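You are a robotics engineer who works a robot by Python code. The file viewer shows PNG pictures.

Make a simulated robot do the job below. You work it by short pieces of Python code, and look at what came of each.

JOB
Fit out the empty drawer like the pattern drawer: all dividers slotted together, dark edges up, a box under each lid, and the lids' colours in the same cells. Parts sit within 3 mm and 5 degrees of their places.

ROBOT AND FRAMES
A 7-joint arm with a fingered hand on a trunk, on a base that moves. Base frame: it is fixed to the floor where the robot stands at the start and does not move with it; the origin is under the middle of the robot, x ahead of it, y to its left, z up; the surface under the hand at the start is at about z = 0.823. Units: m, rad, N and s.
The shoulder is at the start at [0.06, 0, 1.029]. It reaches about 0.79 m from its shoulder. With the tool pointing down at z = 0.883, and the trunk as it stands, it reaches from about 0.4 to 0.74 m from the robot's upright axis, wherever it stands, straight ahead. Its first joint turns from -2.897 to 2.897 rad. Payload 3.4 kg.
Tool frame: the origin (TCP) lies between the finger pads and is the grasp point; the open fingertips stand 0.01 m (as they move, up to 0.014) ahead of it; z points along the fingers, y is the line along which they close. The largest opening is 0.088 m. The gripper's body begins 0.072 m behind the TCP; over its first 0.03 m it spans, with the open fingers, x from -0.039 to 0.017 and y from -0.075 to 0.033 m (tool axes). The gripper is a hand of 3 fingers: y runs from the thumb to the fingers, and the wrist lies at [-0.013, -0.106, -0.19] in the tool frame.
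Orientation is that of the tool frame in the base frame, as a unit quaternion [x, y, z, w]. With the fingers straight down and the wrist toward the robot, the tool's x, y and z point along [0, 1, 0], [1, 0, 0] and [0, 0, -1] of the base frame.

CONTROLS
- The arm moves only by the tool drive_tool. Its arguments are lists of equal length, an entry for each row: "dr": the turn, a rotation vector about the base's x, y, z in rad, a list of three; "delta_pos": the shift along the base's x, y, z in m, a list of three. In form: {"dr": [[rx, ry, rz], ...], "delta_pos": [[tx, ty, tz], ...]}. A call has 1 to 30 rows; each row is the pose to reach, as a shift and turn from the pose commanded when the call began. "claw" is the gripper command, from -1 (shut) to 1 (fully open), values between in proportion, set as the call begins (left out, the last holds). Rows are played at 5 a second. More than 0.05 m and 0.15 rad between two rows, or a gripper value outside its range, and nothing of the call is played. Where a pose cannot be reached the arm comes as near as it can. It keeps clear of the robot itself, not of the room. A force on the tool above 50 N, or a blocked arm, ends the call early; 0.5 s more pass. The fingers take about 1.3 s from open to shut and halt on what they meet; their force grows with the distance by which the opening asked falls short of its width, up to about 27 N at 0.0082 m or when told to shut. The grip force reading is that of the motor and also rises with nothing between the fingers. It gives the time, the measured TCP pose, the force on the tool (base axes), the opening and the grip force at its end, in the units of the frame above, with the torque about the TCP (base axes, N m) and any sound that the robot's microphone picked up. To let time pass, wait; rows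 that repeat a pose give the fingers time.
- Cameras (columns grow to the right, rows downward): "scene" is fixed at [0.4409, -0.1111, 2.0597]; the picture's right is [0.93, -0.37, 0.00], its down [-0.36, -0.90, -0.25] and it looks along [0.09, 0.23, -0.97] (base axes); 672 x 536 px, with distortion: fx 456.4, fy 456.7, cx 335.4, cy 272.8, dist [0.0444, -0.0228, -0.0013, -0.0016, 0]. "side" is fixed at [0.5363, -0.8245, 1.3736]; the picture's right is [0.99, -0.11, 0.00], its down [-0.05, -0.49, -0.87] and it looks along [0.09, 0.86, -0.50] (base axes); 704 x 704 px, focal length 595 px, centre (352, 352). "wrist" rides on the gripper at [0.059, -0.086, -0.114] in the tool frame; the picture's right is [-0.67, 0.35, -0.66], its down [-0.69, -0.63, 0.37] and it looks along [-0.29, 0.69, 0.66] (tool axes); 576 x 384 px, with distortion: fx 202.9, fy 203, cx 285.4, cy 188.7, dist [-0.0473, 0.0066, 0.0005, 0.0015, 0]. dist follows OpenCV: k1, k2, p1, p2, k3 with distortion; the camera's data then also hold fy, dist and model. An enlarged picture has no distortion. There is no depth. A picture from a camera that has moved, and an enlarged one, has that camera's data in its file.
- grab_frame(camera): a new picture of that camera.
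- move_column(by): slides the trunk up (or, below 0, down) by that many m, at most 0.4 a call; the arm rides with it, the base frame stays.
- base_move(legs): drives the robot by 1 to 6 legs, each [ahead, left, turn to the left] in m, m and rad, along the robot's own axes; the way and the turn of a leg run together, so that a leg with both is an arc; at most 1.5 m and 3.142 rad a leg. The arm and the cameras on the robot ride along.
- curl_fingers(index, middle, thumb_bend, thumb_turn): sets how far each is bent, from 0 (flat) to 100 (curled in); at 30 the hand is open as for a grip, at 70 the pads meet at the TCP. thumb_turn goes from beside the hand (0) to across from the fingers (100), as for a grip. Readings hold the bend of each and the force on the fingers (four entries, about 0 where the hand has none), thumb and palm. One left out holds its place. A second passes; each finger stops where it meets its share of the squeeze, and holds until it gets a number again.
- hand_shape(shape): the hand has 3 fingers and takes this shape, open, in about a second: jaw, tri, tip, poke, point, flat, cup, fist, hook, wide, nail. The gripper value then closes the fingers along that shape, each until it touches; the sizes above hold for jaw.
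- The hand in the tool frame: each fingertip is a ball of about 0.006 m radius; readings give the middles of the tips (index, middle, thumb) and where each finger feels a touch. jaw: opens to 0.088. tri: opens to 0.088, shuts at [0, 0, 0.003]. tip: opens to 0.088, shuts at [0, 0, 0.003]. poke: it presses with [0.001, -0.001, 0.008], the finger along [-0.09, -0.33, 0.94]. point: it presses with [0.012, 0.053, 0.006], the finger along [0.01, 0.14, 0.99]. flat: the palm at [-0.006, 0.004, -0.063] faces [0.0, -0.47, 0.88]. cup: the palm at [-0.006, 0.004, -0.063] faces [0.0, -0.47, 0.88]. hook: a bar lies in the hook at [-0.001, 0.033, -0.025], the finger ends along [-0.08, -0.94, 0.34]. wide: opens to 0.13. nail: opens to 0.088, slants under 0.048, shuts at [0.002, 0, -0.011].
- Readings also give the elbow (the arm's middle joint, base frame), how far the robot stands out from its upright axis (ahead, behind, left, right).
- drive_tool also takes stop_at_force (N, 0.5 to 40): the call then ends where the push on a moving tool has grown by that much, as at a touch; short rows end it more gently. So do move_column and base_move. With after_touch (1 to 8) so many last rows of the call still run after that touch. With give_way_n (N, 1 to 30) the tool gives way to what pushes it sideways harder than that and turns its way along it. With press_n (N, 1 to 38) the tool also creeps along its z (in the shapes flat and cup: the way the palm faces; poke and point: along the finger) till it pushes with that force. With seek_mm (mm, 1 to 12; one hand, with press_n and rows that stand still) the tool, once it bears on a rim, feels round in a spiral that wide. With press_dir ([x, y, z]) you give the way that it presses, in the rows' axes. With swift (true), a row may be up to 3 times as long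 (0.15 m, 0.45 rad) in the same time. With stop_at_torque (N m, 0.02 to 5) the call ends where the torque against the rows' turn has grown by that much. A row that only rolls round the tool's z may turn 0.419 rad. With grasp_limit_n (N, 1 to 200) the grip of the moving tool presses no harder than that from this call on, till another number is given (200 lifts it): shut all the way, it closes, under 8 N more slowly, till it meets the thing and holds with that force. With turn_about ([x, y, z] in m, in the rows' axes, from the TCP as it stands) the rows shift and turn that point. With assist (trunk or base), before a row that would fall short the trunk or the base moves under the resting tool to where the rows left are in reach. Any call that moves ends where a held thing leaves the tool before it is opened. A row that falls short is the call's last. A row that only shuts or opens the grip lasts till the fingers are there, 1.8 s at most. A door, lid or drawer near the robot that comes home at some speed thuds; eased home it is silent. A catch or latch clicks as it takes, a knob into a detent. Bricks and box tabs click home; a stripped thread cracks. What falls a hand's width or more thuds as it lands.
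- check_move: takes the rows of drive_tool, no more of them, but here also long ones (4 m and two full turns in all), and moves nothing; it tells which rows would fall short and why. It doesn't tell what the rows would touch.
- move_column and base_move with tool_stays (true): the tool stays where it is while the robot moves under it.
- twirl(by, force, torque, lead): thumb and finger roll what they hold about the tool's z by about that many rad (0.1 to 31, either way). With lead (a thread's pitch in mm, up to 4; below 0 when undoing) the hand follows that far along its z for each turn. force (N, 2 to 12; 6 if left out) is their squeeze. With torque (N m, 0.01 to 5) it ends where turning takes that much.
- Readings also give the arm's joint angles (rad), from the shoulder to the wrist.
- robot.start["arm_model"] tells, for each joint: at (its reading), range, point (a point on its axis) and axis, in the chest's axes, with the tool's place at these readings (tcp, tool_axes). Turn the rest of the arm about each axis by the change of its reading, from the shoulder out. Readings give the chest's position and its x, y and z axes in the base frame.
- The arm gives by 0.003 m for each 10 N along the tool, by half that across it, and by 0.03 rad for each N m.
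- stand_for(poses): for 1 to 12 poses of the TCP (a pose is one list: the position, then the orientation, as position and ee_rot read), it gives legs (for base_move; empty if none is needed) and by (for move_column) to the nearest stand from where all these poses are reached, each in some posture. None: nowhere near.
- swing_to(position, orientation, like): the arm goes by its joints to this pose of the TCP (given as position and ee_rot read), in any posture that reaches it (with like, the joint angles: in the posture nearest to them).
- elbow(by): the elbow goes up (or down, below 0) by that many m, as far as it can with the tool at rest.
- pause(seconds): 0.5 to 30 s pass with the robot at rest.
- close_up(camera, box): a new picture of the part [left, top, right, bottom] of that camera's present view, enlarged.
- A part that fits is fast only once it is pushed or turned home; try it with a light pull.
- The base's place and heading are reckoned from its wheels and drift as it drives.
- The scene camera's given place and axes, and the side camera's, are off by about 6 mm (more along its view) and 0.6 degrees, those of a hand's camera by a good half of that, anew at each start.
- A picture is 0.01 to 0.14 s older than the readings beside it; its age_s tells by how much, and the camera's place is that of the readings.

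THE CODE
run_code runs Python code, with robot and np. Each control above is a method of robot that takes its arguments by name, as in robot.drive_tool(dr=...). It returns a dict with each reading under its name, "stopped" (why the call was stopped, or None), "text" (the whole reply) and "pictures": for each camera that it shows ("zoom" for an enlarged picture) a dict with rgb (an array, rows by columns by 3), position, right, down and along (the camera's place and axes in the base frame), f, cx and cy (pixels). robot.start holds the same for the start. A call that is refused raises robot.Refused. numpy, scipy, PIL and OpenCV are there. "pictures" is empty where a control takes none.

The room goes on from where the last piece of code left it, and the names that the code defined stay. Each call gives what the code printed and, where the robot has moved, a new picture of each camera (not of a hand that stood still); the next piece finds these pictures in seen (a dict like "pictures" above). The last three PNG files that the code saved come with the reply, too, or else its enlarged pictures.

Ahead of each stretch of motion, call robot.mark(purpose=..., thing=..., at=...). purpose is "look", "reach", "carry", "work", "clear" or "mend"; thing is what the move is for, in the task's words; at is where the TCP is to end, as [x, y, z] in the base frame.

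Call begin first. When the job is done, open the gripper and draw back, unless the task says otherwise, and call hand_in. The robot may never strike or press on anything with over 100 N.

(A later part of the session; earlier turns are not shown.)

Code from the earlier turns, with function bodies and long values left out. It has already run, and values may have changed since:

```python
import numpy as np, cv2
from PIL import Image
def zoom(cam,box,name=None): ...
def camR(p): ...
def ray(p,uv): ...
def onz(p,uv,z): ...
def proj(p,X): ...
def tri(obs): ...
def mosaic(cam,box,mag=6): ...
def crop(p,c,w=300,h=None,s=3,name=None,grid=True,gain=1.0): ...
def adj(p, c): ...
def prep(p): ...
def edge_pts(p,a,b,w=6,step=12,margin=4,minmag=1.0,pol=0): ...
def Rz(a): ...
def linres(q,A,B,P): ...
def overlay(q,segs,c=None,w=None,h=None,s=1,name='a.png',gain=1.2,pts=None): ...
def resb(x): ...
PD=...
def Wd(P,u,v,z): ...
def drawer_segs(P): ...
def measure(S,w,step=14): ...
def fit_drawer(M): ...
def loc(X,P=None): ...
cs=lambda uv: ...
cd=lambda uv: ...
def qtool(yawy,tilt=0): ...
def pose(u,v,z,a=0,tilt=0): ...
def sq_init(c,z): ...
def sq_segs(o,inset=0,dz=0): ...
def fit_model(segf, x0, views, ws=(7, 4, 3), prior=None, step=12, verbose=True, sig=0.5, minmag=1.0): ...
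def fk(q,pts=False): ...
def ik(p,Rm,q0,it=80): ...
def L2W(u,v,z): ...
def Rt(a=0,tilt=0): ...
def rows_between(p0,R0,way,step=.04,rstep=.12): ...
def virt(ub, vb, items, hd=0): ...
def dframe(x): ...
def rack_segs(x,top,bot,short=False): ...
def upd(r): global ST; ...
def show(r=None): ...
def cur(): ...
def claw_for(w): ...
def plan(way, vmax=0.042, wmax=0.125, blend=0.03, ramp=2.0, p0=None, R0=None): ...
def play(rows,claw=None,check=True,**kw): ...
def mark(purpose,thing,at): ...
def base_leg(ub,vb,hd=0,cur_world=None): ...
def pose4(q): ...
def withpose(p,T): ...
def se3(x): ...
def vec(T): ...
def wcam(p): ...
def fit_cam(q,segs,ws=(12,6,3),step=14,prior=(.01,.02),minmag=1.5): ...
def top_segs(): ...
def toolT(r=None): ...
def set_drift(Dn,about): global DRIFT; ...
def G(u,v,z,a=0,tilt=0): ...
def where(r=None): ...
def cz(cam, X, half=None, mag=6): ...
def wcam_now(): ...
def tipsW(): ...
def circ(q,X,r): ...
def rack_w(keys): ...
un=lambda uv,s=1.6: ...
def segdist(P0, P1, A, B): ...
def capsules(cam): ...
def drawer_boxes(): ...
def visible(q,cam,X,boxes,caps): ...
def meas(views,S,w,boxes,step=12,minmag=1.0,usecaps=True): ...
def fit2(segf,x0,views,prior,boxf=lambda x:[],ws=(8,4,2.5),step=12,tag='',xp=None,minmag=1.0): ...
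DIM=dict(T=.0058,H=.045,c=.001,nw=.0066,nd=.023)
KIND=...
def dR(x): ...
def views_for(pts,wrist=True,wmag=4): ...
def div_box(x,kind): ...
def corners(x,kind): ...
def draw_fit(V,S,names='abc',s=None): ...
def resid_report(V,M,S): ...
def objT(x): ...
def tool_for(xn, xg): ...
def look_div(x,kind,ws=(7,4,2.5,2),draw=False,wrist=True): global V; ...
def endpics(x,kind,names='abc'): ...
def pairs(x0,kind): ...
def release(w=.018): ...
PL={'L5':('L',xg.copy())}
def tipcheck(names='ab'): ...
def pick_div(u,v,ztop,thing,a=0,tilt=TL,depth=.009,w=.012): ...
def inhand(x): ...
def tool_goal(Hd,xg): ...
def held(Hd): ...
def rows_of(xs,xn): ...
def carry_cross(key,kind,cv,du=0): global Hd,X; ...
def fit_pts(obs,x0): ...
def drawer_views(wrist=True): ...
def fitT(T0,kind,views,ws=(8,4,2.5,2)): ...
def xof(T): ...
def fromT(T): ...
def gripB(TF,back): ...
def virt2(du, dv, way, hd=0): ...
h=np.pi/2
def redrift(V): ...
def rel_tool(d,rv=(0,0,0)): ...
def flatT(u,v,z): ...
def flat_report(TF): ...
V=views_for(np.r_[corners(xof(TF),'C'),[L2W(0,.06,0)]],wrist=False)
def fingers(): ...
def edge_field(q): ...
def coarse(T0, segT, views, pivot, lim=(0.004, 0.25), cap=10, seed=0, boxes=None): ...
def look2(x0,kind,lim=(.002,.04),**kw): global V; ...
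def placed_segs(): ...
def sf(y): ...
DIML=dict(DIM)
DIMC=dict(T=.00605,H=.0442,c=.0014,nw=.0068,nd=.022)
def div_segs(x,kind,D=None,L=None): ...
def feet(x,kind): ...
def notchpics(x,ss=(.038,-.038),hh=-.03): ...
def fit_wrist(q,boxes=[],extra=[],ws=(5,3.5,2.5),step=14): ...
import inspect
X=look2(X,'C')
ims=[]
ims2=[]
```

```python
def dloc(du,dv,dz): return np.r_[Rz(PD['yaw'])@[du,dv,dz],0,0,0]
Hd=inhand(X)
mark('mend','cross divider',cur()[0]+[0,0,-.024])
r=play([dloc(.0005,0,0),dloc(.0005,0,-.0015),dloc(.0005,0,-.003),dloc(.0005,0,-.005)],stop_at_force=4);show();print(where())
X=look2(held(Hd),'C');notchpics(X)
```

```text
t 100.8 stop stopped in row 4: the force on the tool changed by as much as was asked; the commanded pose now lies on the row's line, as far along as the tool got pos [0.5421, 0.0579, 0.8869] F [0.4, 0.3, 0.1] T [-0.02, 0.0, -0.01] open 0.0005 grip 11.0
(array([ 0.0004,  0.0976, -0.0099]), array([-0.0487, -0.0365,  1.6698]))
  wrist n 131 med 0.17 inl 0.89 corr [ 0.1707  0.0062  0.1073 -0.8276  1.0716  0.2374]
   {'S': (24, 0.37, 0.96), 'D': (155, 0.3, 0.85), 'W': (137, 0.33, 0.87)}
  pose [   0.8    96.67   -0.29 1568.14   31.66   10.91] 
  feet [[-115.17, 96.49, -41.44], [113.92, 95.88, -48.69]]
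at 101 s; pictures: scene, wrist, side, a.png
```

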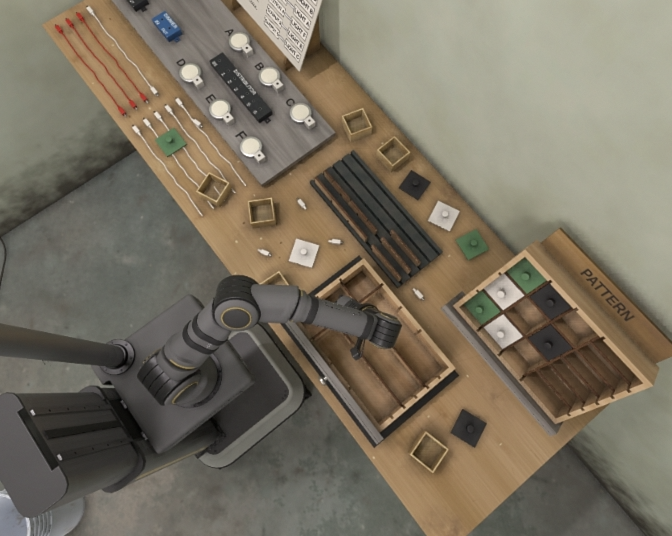

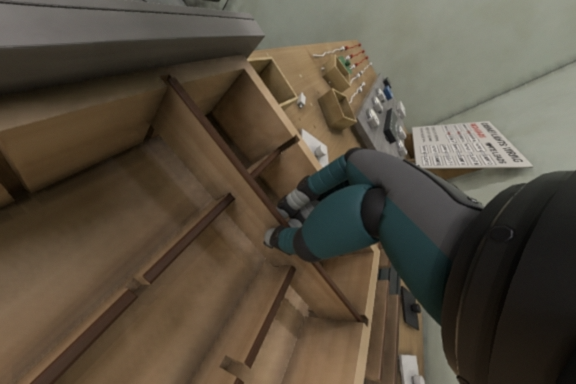

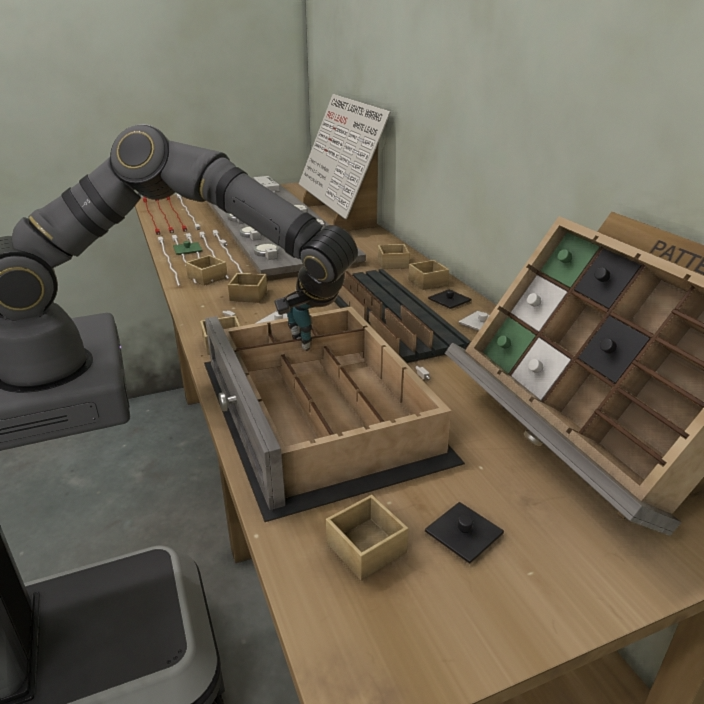

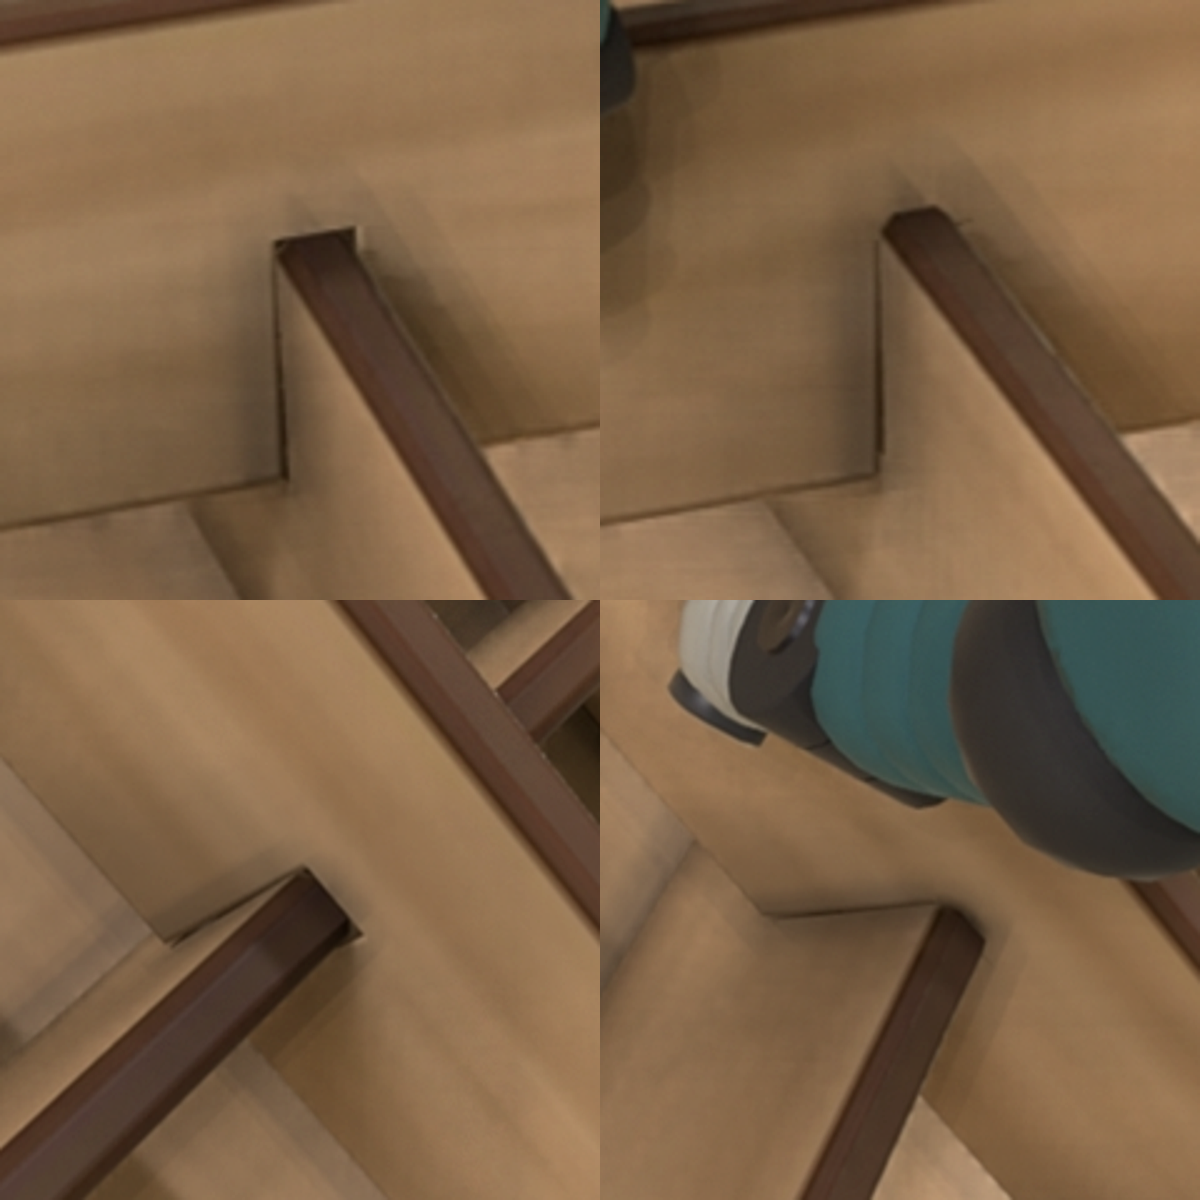

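```python
Hd=inhand(X)
mark('mend','cross divider',cur()[0]+[0,0,.012])
v0=X[1];rl=X[5]
xs=[[0,v0-.0003,.003,X[3],.005,rl],[0,v0-.0006,.012,X[3],-.002,rl],[0,v0-.0008,.022,X[3],-.002,rl],[.001,v0-.001,.0265,X[3],-.002,rl],[.0023,v0-.001,.0265,X[3],-.002,rl]]
r=play(rows_of(np.array(xs),X));show();print(where())
X=look2(held(Hd),'C');notchpics(X,hh=-.04)
```

```text
t 102.2 stop None pos [0.5439, 0.0578, 0.9137] F [-0.4, 0.1, -0.3] T [0.01, 0.02, 0.03] open 0.0006 grip 11.1
(array([0.0021, 0.097 , 0.0169]), array([-0.0779, -0.0613,  1.6691]))
  wrist n 129 med 0.1 inl 0.96 corr [-0.1016  0.3131  0.4197 -2.4494 -0.2249  0.156 ]
   {'S': (25, 0.24, 1.0), 'D': (187, 0.33, 0.94), 'W': (160, 0.34, 0.88)}
  pose [   0.9    95.47   25.91 1568.19  -13.46  -25.64] 
  feet [[-113.08, 96.92, -20.42], [116.1, 96.32, -17.33]]
at 102 s; pictures: scene, wrist, side, a.png
```

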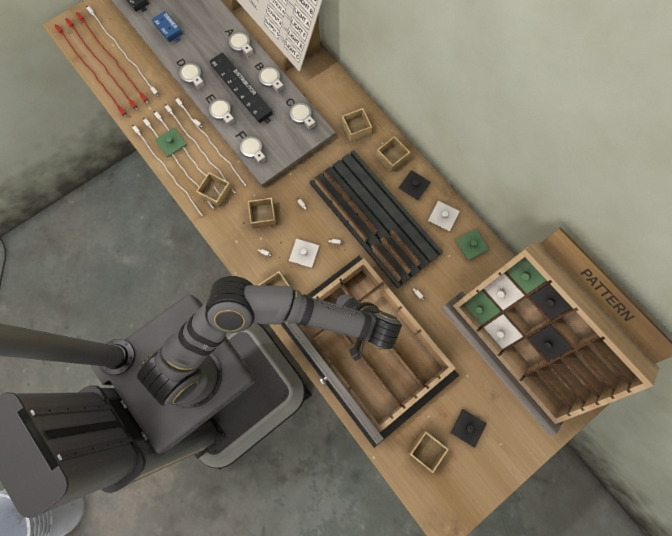

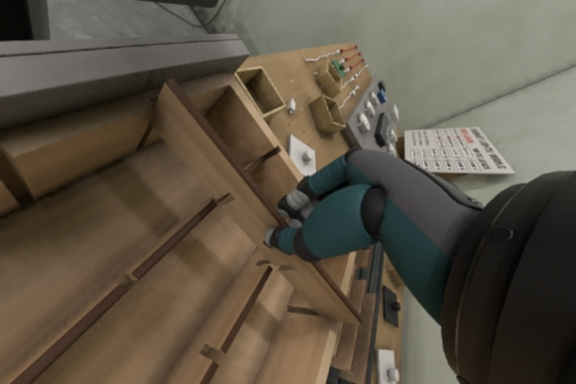

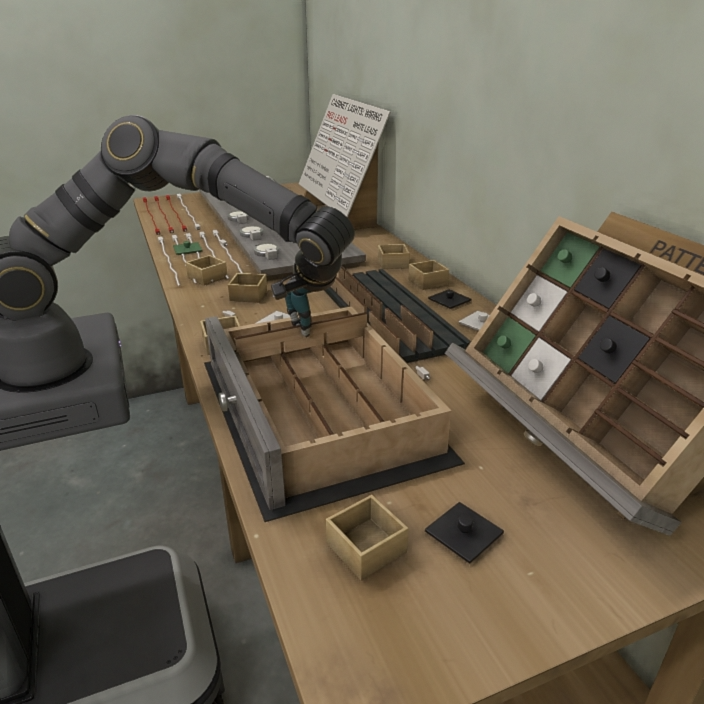

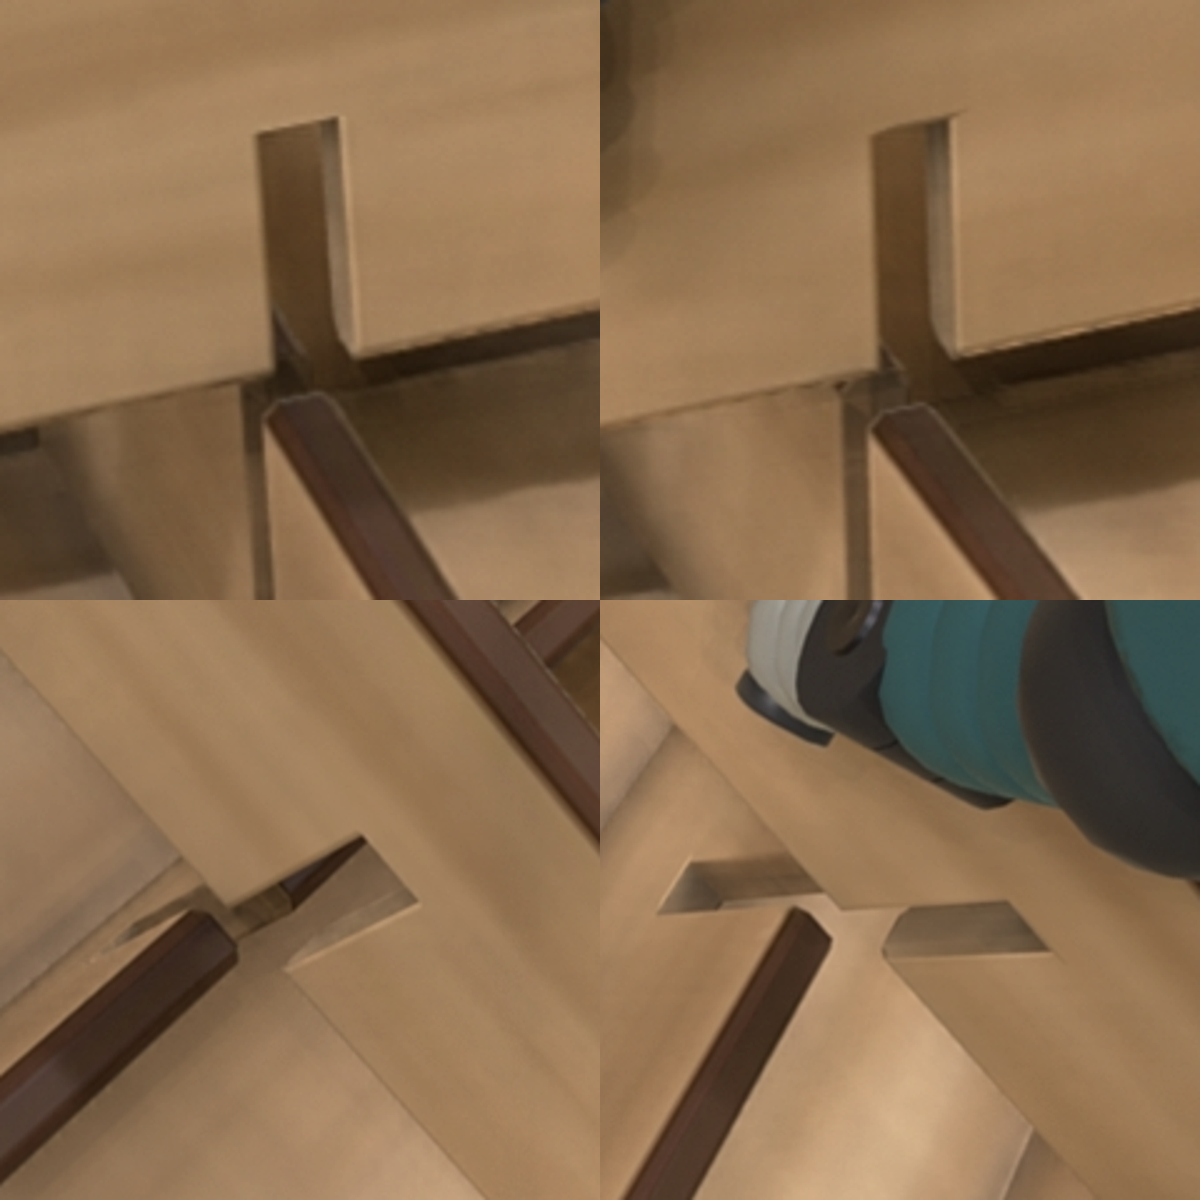

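```python
Hd=inhand(X)
mark('mend','long divider',cur()[0]+[0,0,-.018])
y=X[3]+.001
xs=[[.0022,.0958,.0255,y,-.005,-.012],[.0022,.0960,.022,y,-.004,-.008],[.0022,.0960,.018,y,-.004,-.006],[.0022,.0958,.013,y,-.004,-.006]]
r=play(rows_of(np.array(xs),X),stop_at_force=5);show();print(where())
if not r['stopped']:
    Xn=held(Hd)
    xs=[[.0022,.0948,.011,y,-.004,-.006],[.0022,.0938,.010,y,-.004,-.006],[.0022,.0938,.010,y,-.004,-.006]]
    r=play(rows_of(np.array(xs),Xn));show();print(where())
X=look2(held(Hd),'C',lim=(.003,.04));notchpics(X,hh=-.035)
```

```text
t 103.5 stop None pos [0.544, 0.0575, 0.9029] F [-4.6, -0.9, 1.1] T [0.01, -0.01, 0.05] open 0.0008 grip 10.5
(array([0.0022, 0.0967, 0.0061]), array([-0.088 , -0.0406,  1.6734]))
t 104.4 stop None pos [0.5452, 0.0561, 0.8965] F [-7.2, 0.6, 1.6] T [0.06, -0.07, 0.01] open 0.0024 grip 11.3
(array([ 0.0029,  0.095 , -0.0003]), array([-0.0893, -0.0388,  1.6734]))
  wrist n 122 med 0.15 inl 0.92 corr [-0.0147  0.6609  0.7444 -4.7803 -1.361   0.866 ]
   {'S': (15, 0.58, 0.73), 'D': (53, 0.67, 0.75), 'W': (85, 0.57, 0.8)}
  pose [  -1.13   93.2    10.66 1608.83  -66.41  -36.26] 
  feet [[-112.49, 90.59, -41.61], [116.04, 99.28, -26.4]]
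at 104 s; pictures: scene, wrist, side, a.png
```

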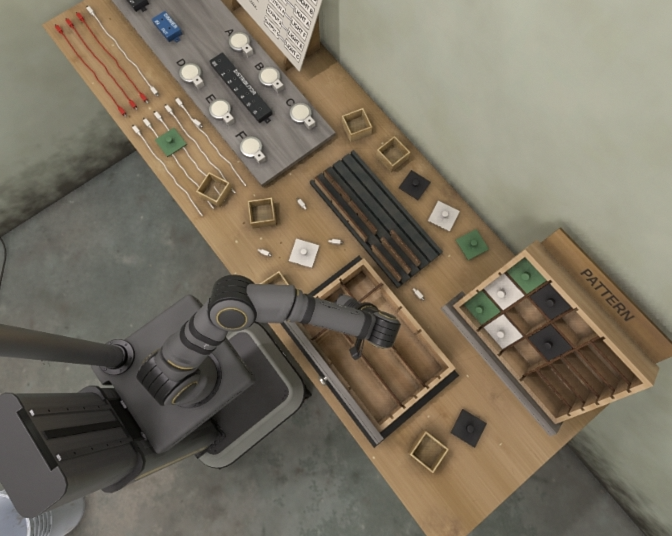

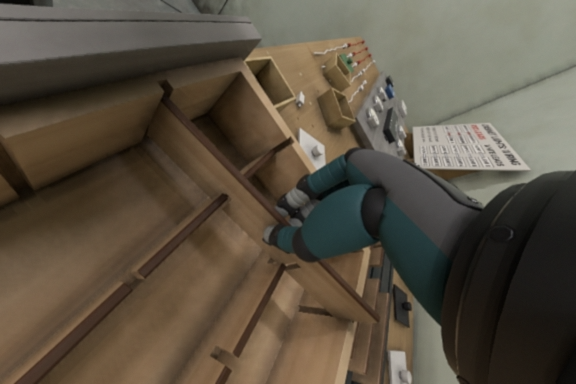

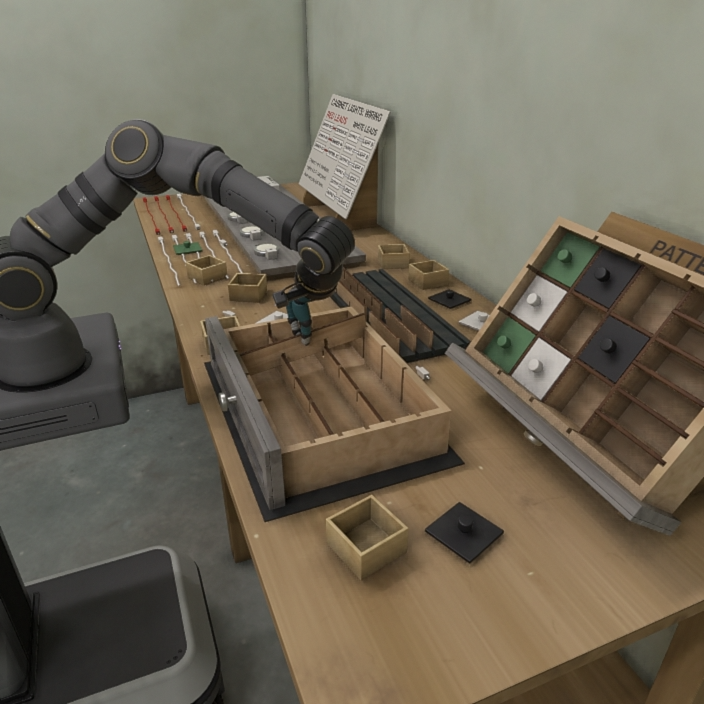

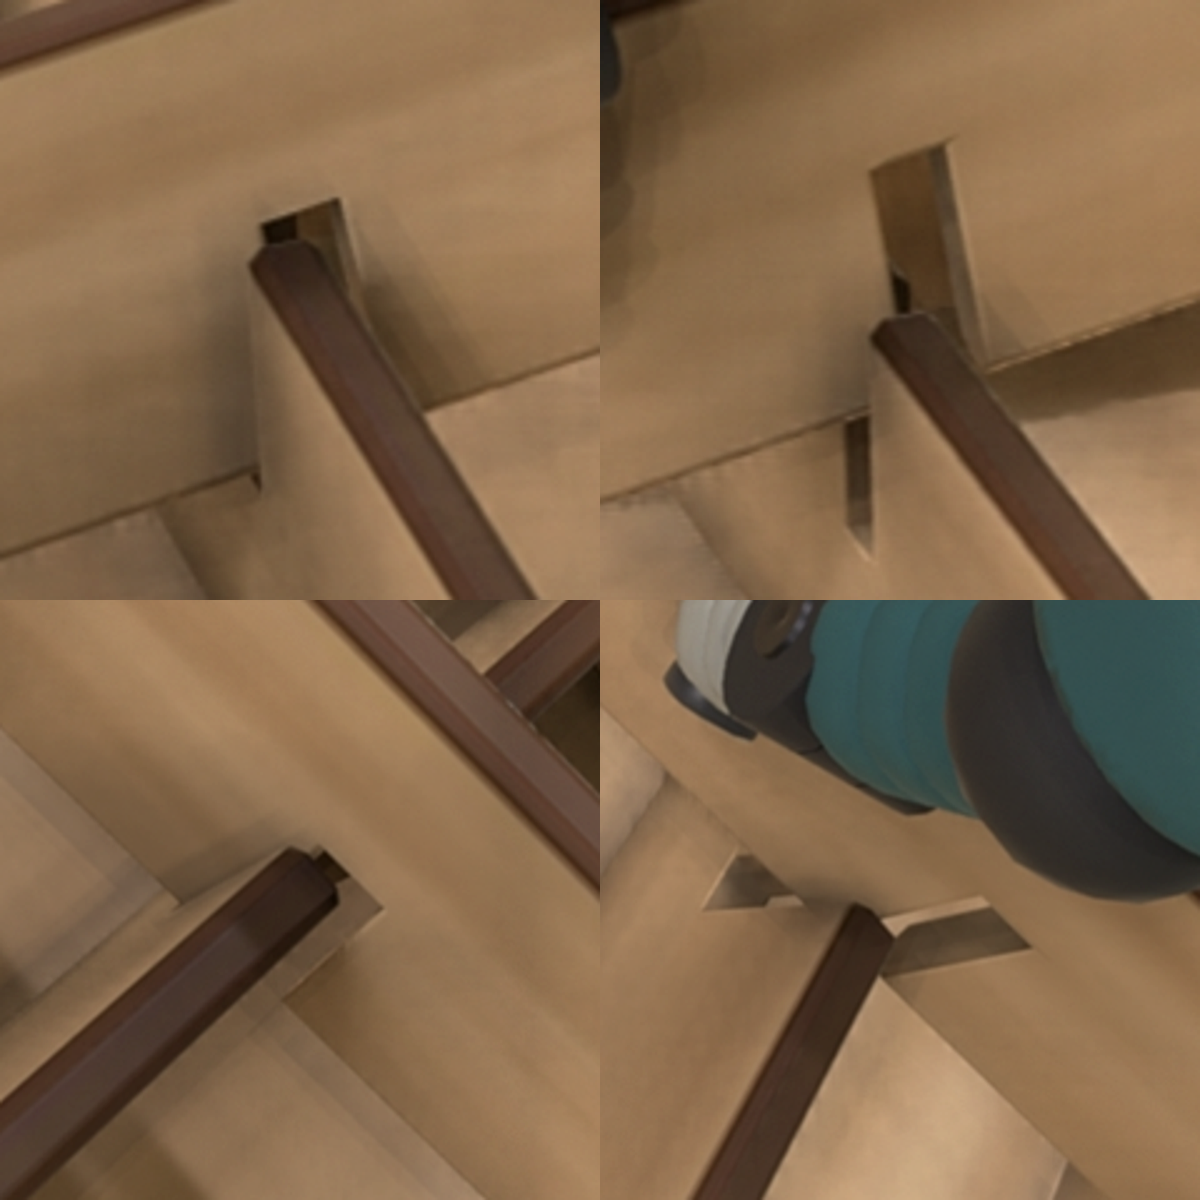

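```python
X=look2(np.array([-.002,.0958,.010,h,-.13,0]),'C',lim=(.004,.06));endpics(X,'C');fingers()
```

```text
wrist n 130 med 0.17 inl 0.92 corr [-0.0924 -0.0311 -0.1873  0.7942  0.3463 -0.8942]
   {'S': (21, 0.16, 1.0), 'D': (162, 0.21, 0.96), 'W': (143, 0.15, 0.9)}
  pose [  -2.56   95.54    9.34 1569.67 -153.56  -14.62] 
  feet [[-108.96, 96.32, -52.46], [117.54, 96.06, -17.4]]
  tips [[0.0058, 0.0075, 0.003], [-0.0097, 0.0051, 0.0032], [0.0004, -0.0072, 0.0014]] touch [[0.006, 0.0036, 0.003], [-0.0084, 0.0012, 0.0037], [0.0013, -0.0042, 0.0016]] forces [6.0, 7.2, 0.1, 0.1, 10.1, 0.0] bend [70.0, 70.0, 69.0, 100.0]
at 104 s; pictures: a.png
```

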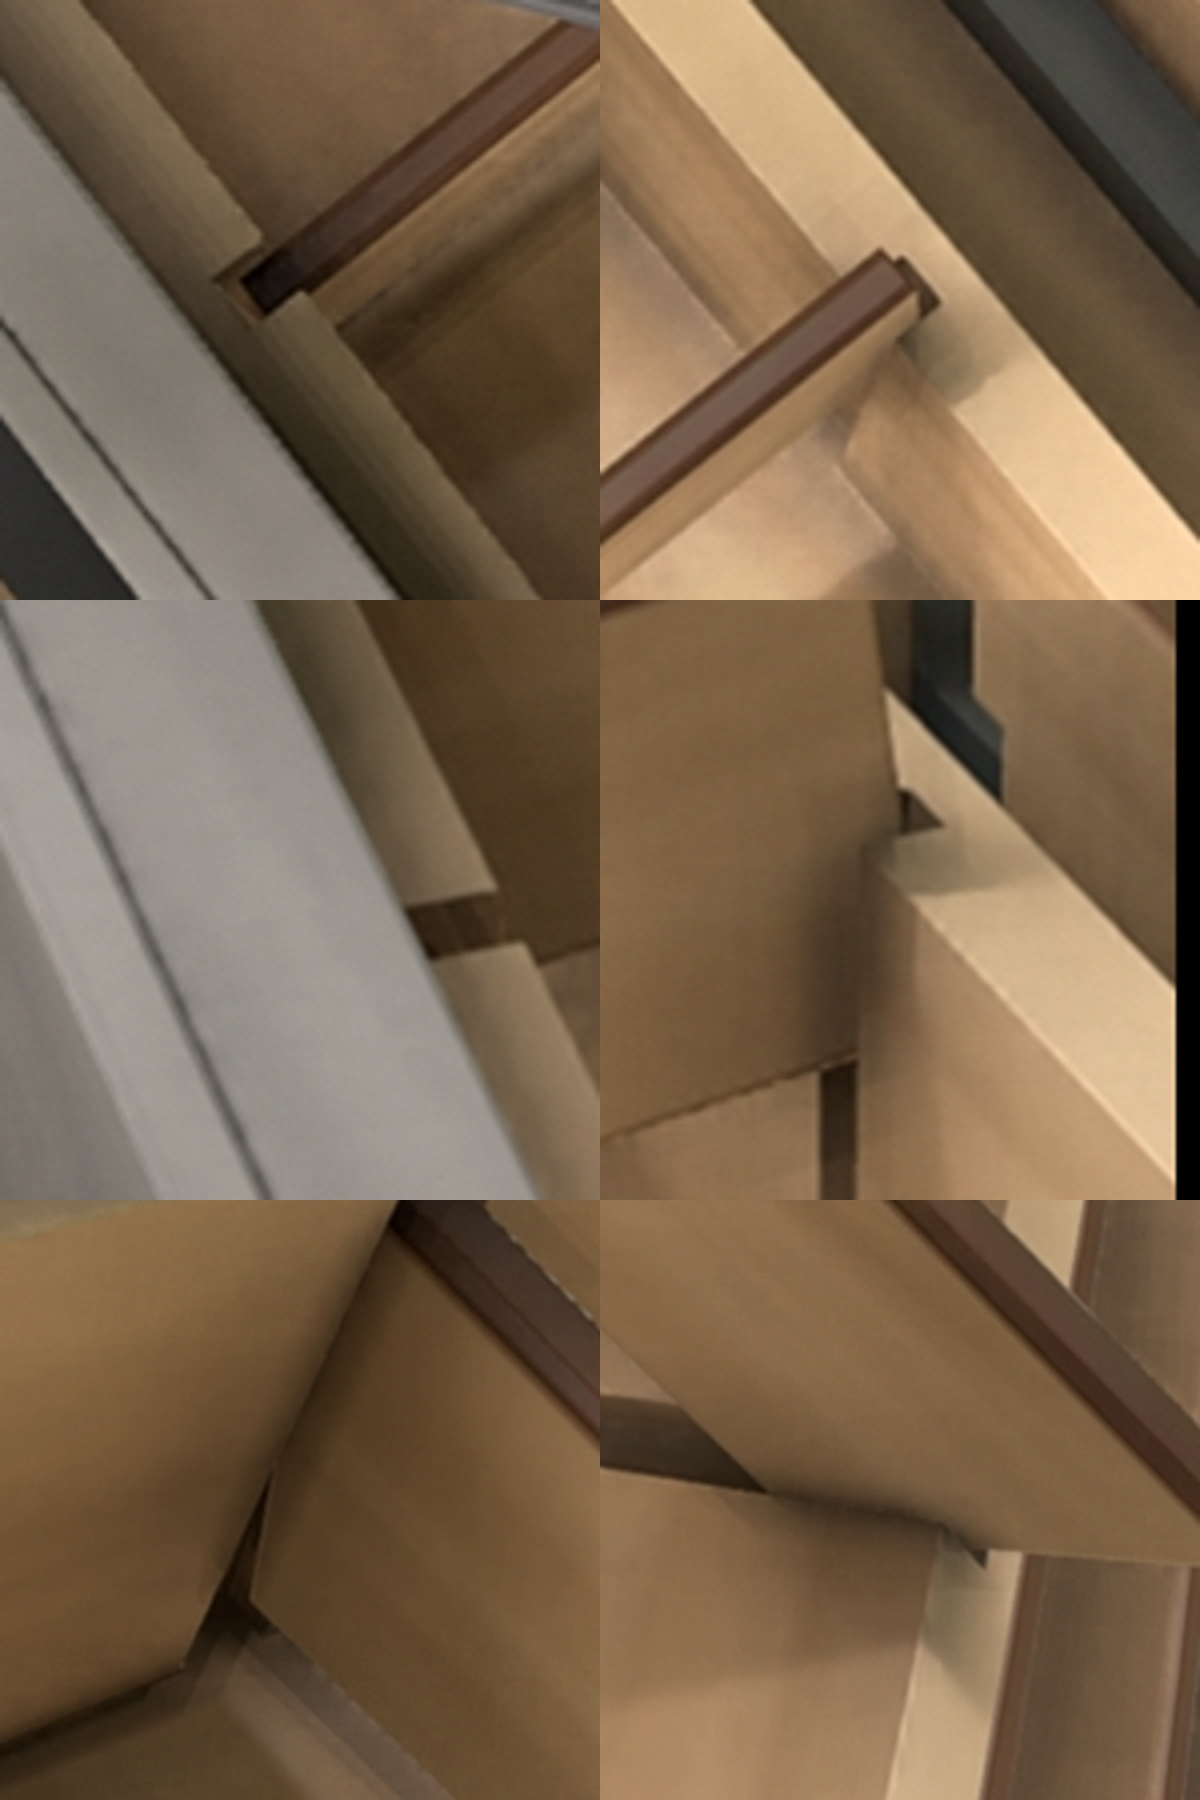

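```python
Hd=inhand(X)
mark('mend','cross divider',cur()[0])
def xc(uc,v,zc,pitch,roll,yaw=h):
    # pose by the divider's middle
    x=np.array([0,0,0,yaw,pitch,roll]);c=dR(x)@[0,0,-.0221];x[:3]=np.array([uc,v,zc])-c;return x
c=X[:3]+dR(X)@[0,0,-.0221];print(c)
xs=[xc(c[0]-.0018,c[1],c[2],X[4],X[5],X[3]),xc(c[0]-.0022,c[1],c[2],-.13,X[5],X[3]),xc(c[0]-.0022,c[1],c[2],-.085,-.012,X[3]),xc(c[0]-.0022,c[1],c[2],-.04,-.01,X[3]),xc(c[0]-.0022,c[1],c[2],-.012,-.008,X[3]),xc(c[0]-.0022,c[1]+.0003,c[2],-.004,-.008,X[3])]
r=play(rows_of(np.array(xs),X));show();print(where())
X=look2(held(Hd),'C',lim=(.004,.06));notchpics(X,hh=-.035)
```

```text
[ 0.0008  0.0959 -0.0125]
t 106.0 stop None pos [0.5465, 0.0569, 0.8968] F [-4.2, 0.5, 1.0] T [0.02, -0.03, 0.0] open 0.0011 grip 10.6
(array([ 0.0044,  0.0954, -0.    ]), array([0.0406, 0.0812, 1.6775]))
  wrist n 121 med 0.17 inl 0.93 corr [-0.2656 -0.0075 -0.001  -0.1171 -1.0487 -0.3382]
   {'S': (2, 0.91, 0.5), 'D': (58, 0.73, 0.67), 'W': (117, 0.42, 0.81)}
  pose [  -0.82   95.17    7.65 1613.44  -81.38  -24.39] 
  feet [[-111.35, 91.55, -46.31], [116.88, 101.29, -27.67]]
at 106 s; pictures: scene, wrist, side, a.png
```

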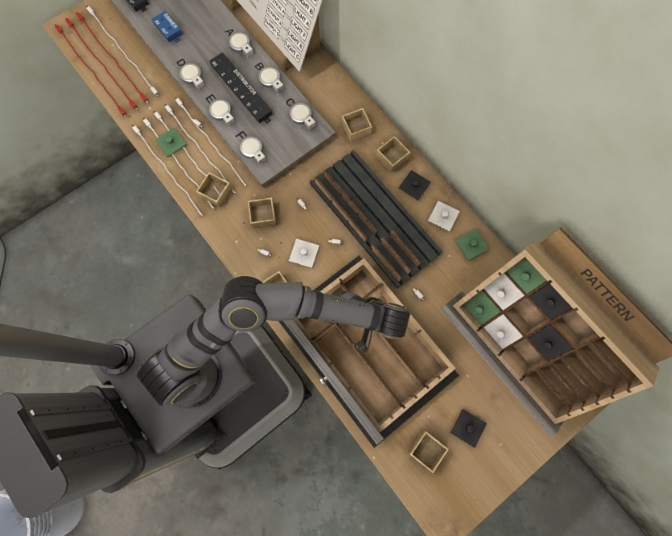

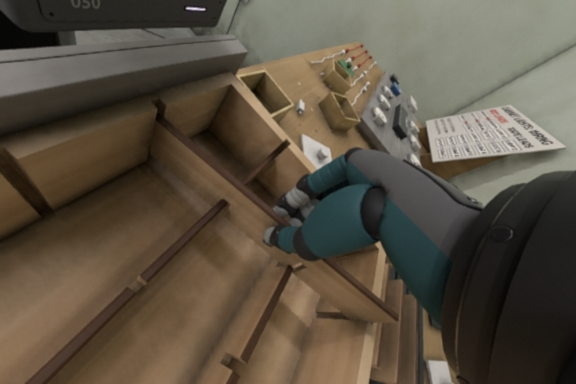

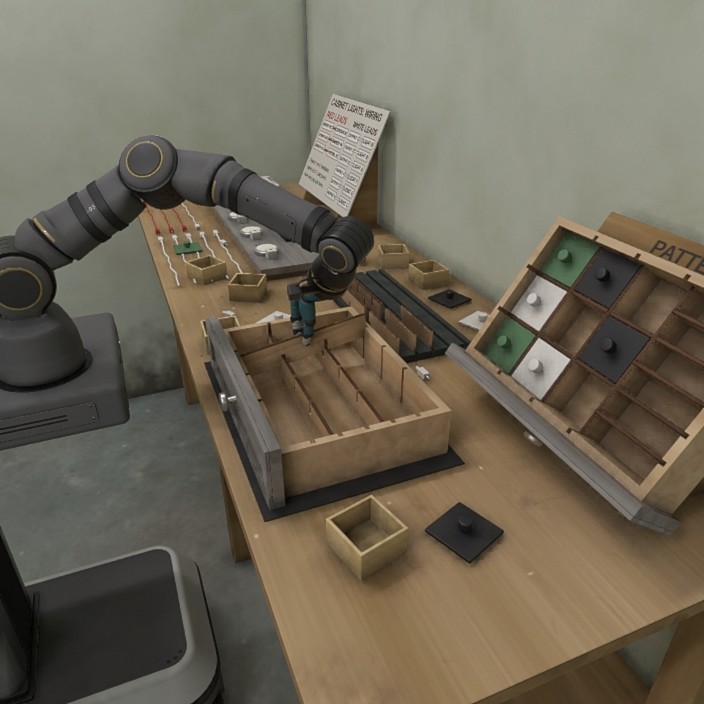

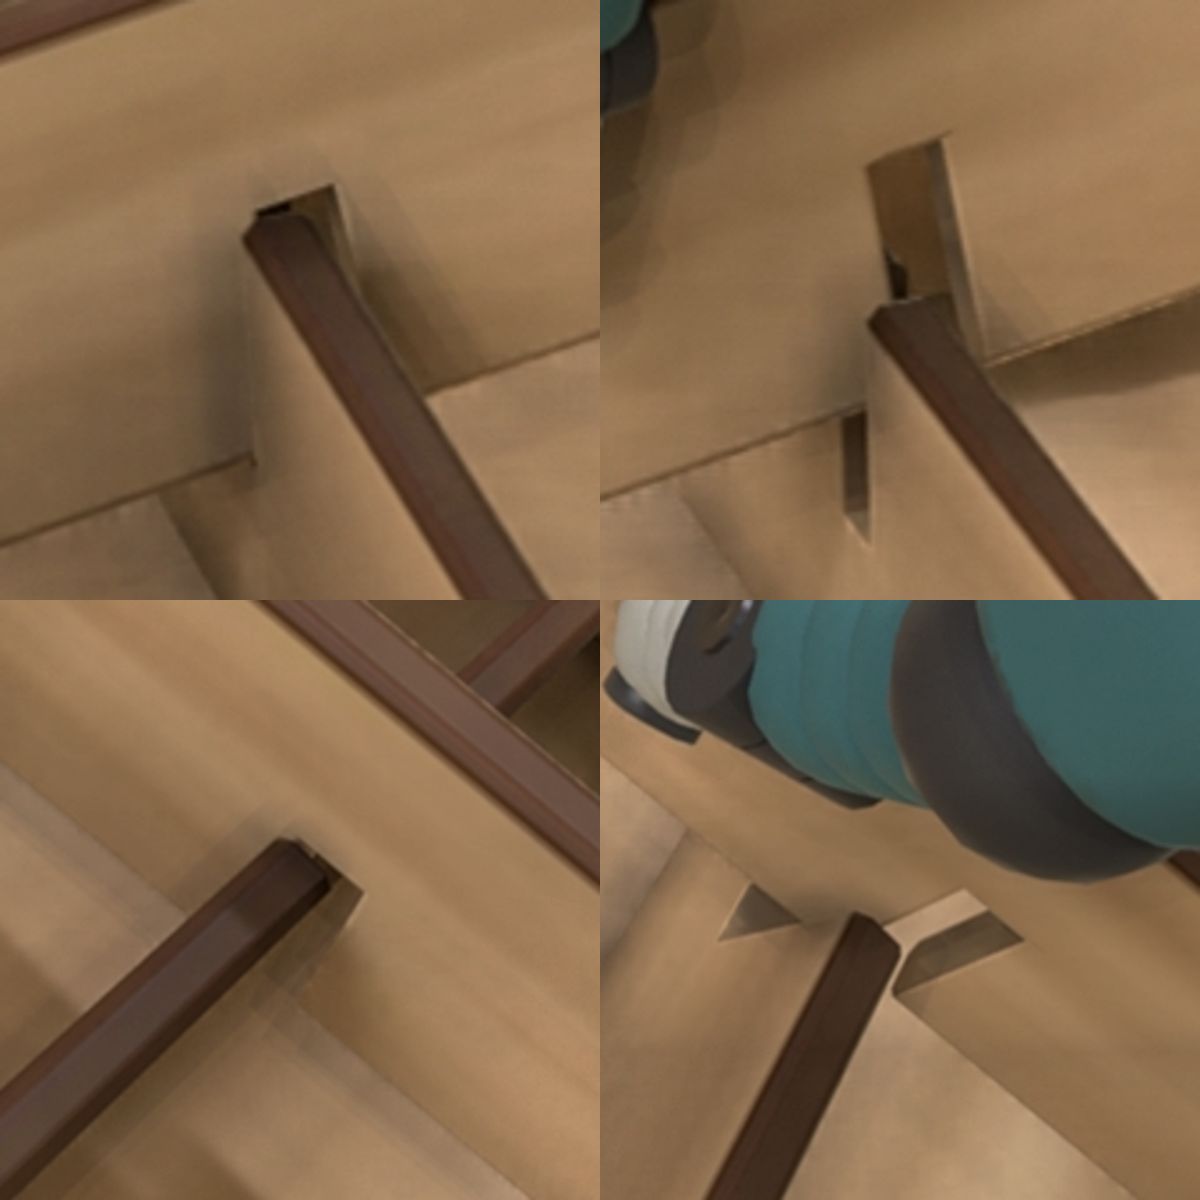

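```python
mark('mend','cross divider',cur()[0]+dloc(-.002,0,0)[:3])
r=play([dloc(-.0012,0,0),dloc(-.0021,0,0),dloc(-.0021,0,0),dloc(-.0021,0,0)]);show();print(where());fingers();print(r['text'][-900:])
X=look2(np.array([-.003,.0956,.009,h,-.155,-.014]),'C',lim=(.003,.03))
```

```text
t 106.9 stop None pos [0.5448, 0.0576, 0.8958] F [-0.9, 1.9, 0.0] T [0.02, -0.02, -0.05] open 0.0011 grip 10.3
(array([ 0.003 ,  0.0966, -0.001 ]), array([0.0374, 0.0816, 1.6732]))
  tips [[0.0058, 0.0075, 0.003], [-0.0097, 0.0051, 0.0032], [0.0004, -0.0077, 0.0026]] touch [[0.0062, 0.0023, 0.0026], [-0.0084, 0.0009, 0.0034], [-0.0008, -0.0041, 0.0032]] forces [5.0, 6.8, 0.0, 0.0, 9.8, 0.0] bend [70.0, 71.0, 70.0, 100.0]
6.9
position: [0.5448, 0.0576, 0.8958]
ee_rot: [-0.192, 0.981, -0.019, -0.035]
contact_force: [-0.9, 1.9, 0.0]
mean force: [-1.06, 1.42, 0.56]
wrist_torque: [0.02, -0.02, -0.05]
opening: 0.0011
grasp_force: 10.3
shape: jaw
bend: [70.0, 71.0, 70.0, 100.0]
finger forces: [5.0, 6.8, 0.0, 0.0, 9.8, 0.0]
fingertips: [[0.0058, 0.0075, 0.003], [-0.0097, 0.0051, 0.0032], [0.0004, -0.0077, 0.0026]]
touch: [[0.0062, 0.0023, 0.0026], [-0.0084, 0.0009, 0.0034], [-0.0008, -0.0041, 0.0032]]
joint angles: [-0.082, 0.944, -0.883, 1.283, -2.103, -1.784, 0.653]
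elbow: [0.3374, 0.1064, 1.1661]
joints allow a turn about the tool's z of: [2.443, -4.014]
trunk travel left (down, up): [-0.502, 0.088]
robot x, y, heading: [0.0586, 0.0343, 0.282]
stands out: [0.561, 0.262, 0.273, 0.277]
chest position: [0.0606, 0.0359, 1.0292]
chest axes: [[0.96, 0.2798, 0.0001], [-0.2798, 0.96, -0.0005], [-0.0002, 0.0005, 1.0]]
  wrist n 123 med 0.21 inl 0.93 corr [ 0.1825  0.169   0.1317 -1.2734  0.6722  0.6345]
   {'S': (14, 0.38, 0.86), 'D': (159, 0.21, 0.96), 'W': (151, 0.25, 0.88)}
  pose [  -2.87   95.54    8.05 1570.03 -162.63   -9.07] 
  feet [[-108.71, 96.03, -54.72], [117.47, 95.86, -17.61]]
at 107 s; pictures: scene, wrist, side, 972_zoom.png, 973_zoom.png, 974_zoom.png
```

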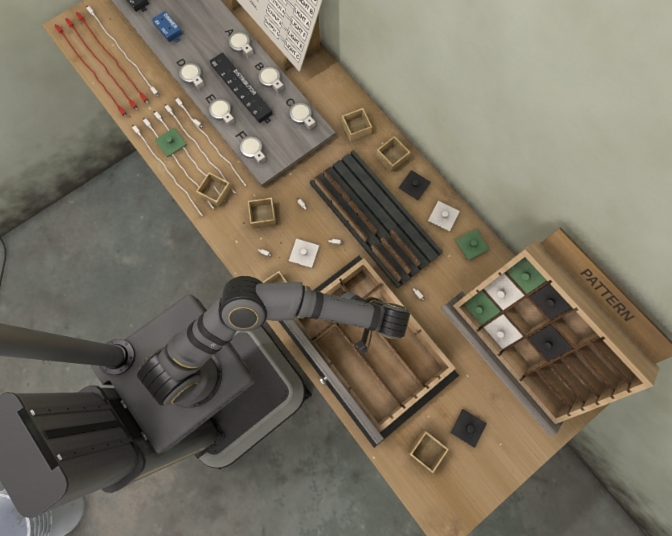

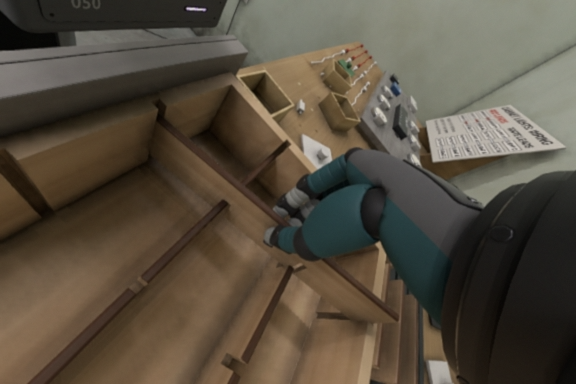

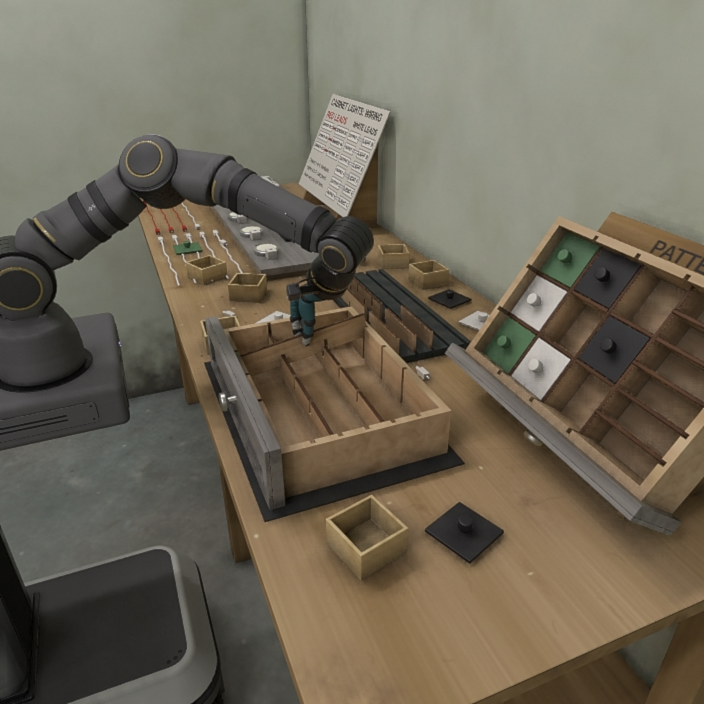

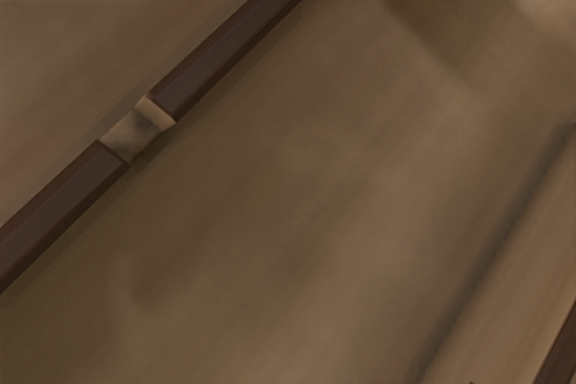

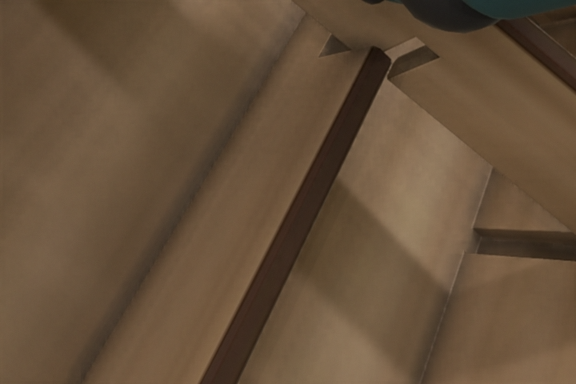

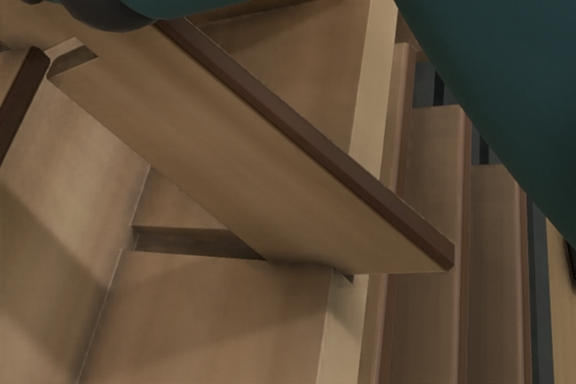

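```python
mark('mend','cross divider',cur()[0]+dloc(.0013,0,-.009)[:3])
rows=[dloc(-.0007,.0003,0),dloc(-.0005,.0004,-.0015),dloc(-.0001,.0005,-.003),dloc(.0003,.0005,-.0045),dloc(.0007,.0005,-.006),dloc(.0010,.0005,-.0075),dloc(.0011,.0005,-.009)]
r=play(rows,stop_at_force=7);show();print(where());fingers()
z=where()[0][2]+.0099;p=-np.clip((z-.001)/.038,0,.16)
X=look2(np.array([0,.0958,z,h,p,-.005]),'C',lim=(.004,.06));notchpics(X)
```

```text
t 108.8 stop None pos [0.5449, 0.0569, 0.8887] F [1.1, 2.1, 2.8] T [0.0, 0.02, -0.03] open 0.0012 grip 11.6
(array([ 0.0029,  0.0959, -0.0081]), array([0.0374, 0.0816, 1.6732]))
  tips [[0.0058, 0.0065, 0.0031], [-0.0097, 0.0051, 0.0032], [-0.0005, -0.0079, 0.0032]] touch [[0.0063, 0.0032, 0.0022], [-0.009, 0.0009, 0.0028], [-0.0014, -0.0043, 0.0027]] forces [6.1, 5.5, 0.1, 0.1, 10.2, 0.1] bend [70.0, 71.0, 69.0, 100.0]
  wrist n 124 med 0.24 inl 0.85 corr [ 0.078  -0.1597  0.0684  0.4543 -0.2136 -0.2736]
   {'S': (13, 0.51, 1.0), 'D': (163, 0.3, 0.88), 'W': (128, 0.15, 0.98)}
  pose [   0.33   95.73    1.16 1572.27   -0.15   -2.76] 
  feet [[-114.26, 95.68, -43.65], [114.94, 96.02, -43.62]]
at 109 s; pictures: scene, wrist, side, a.png
```

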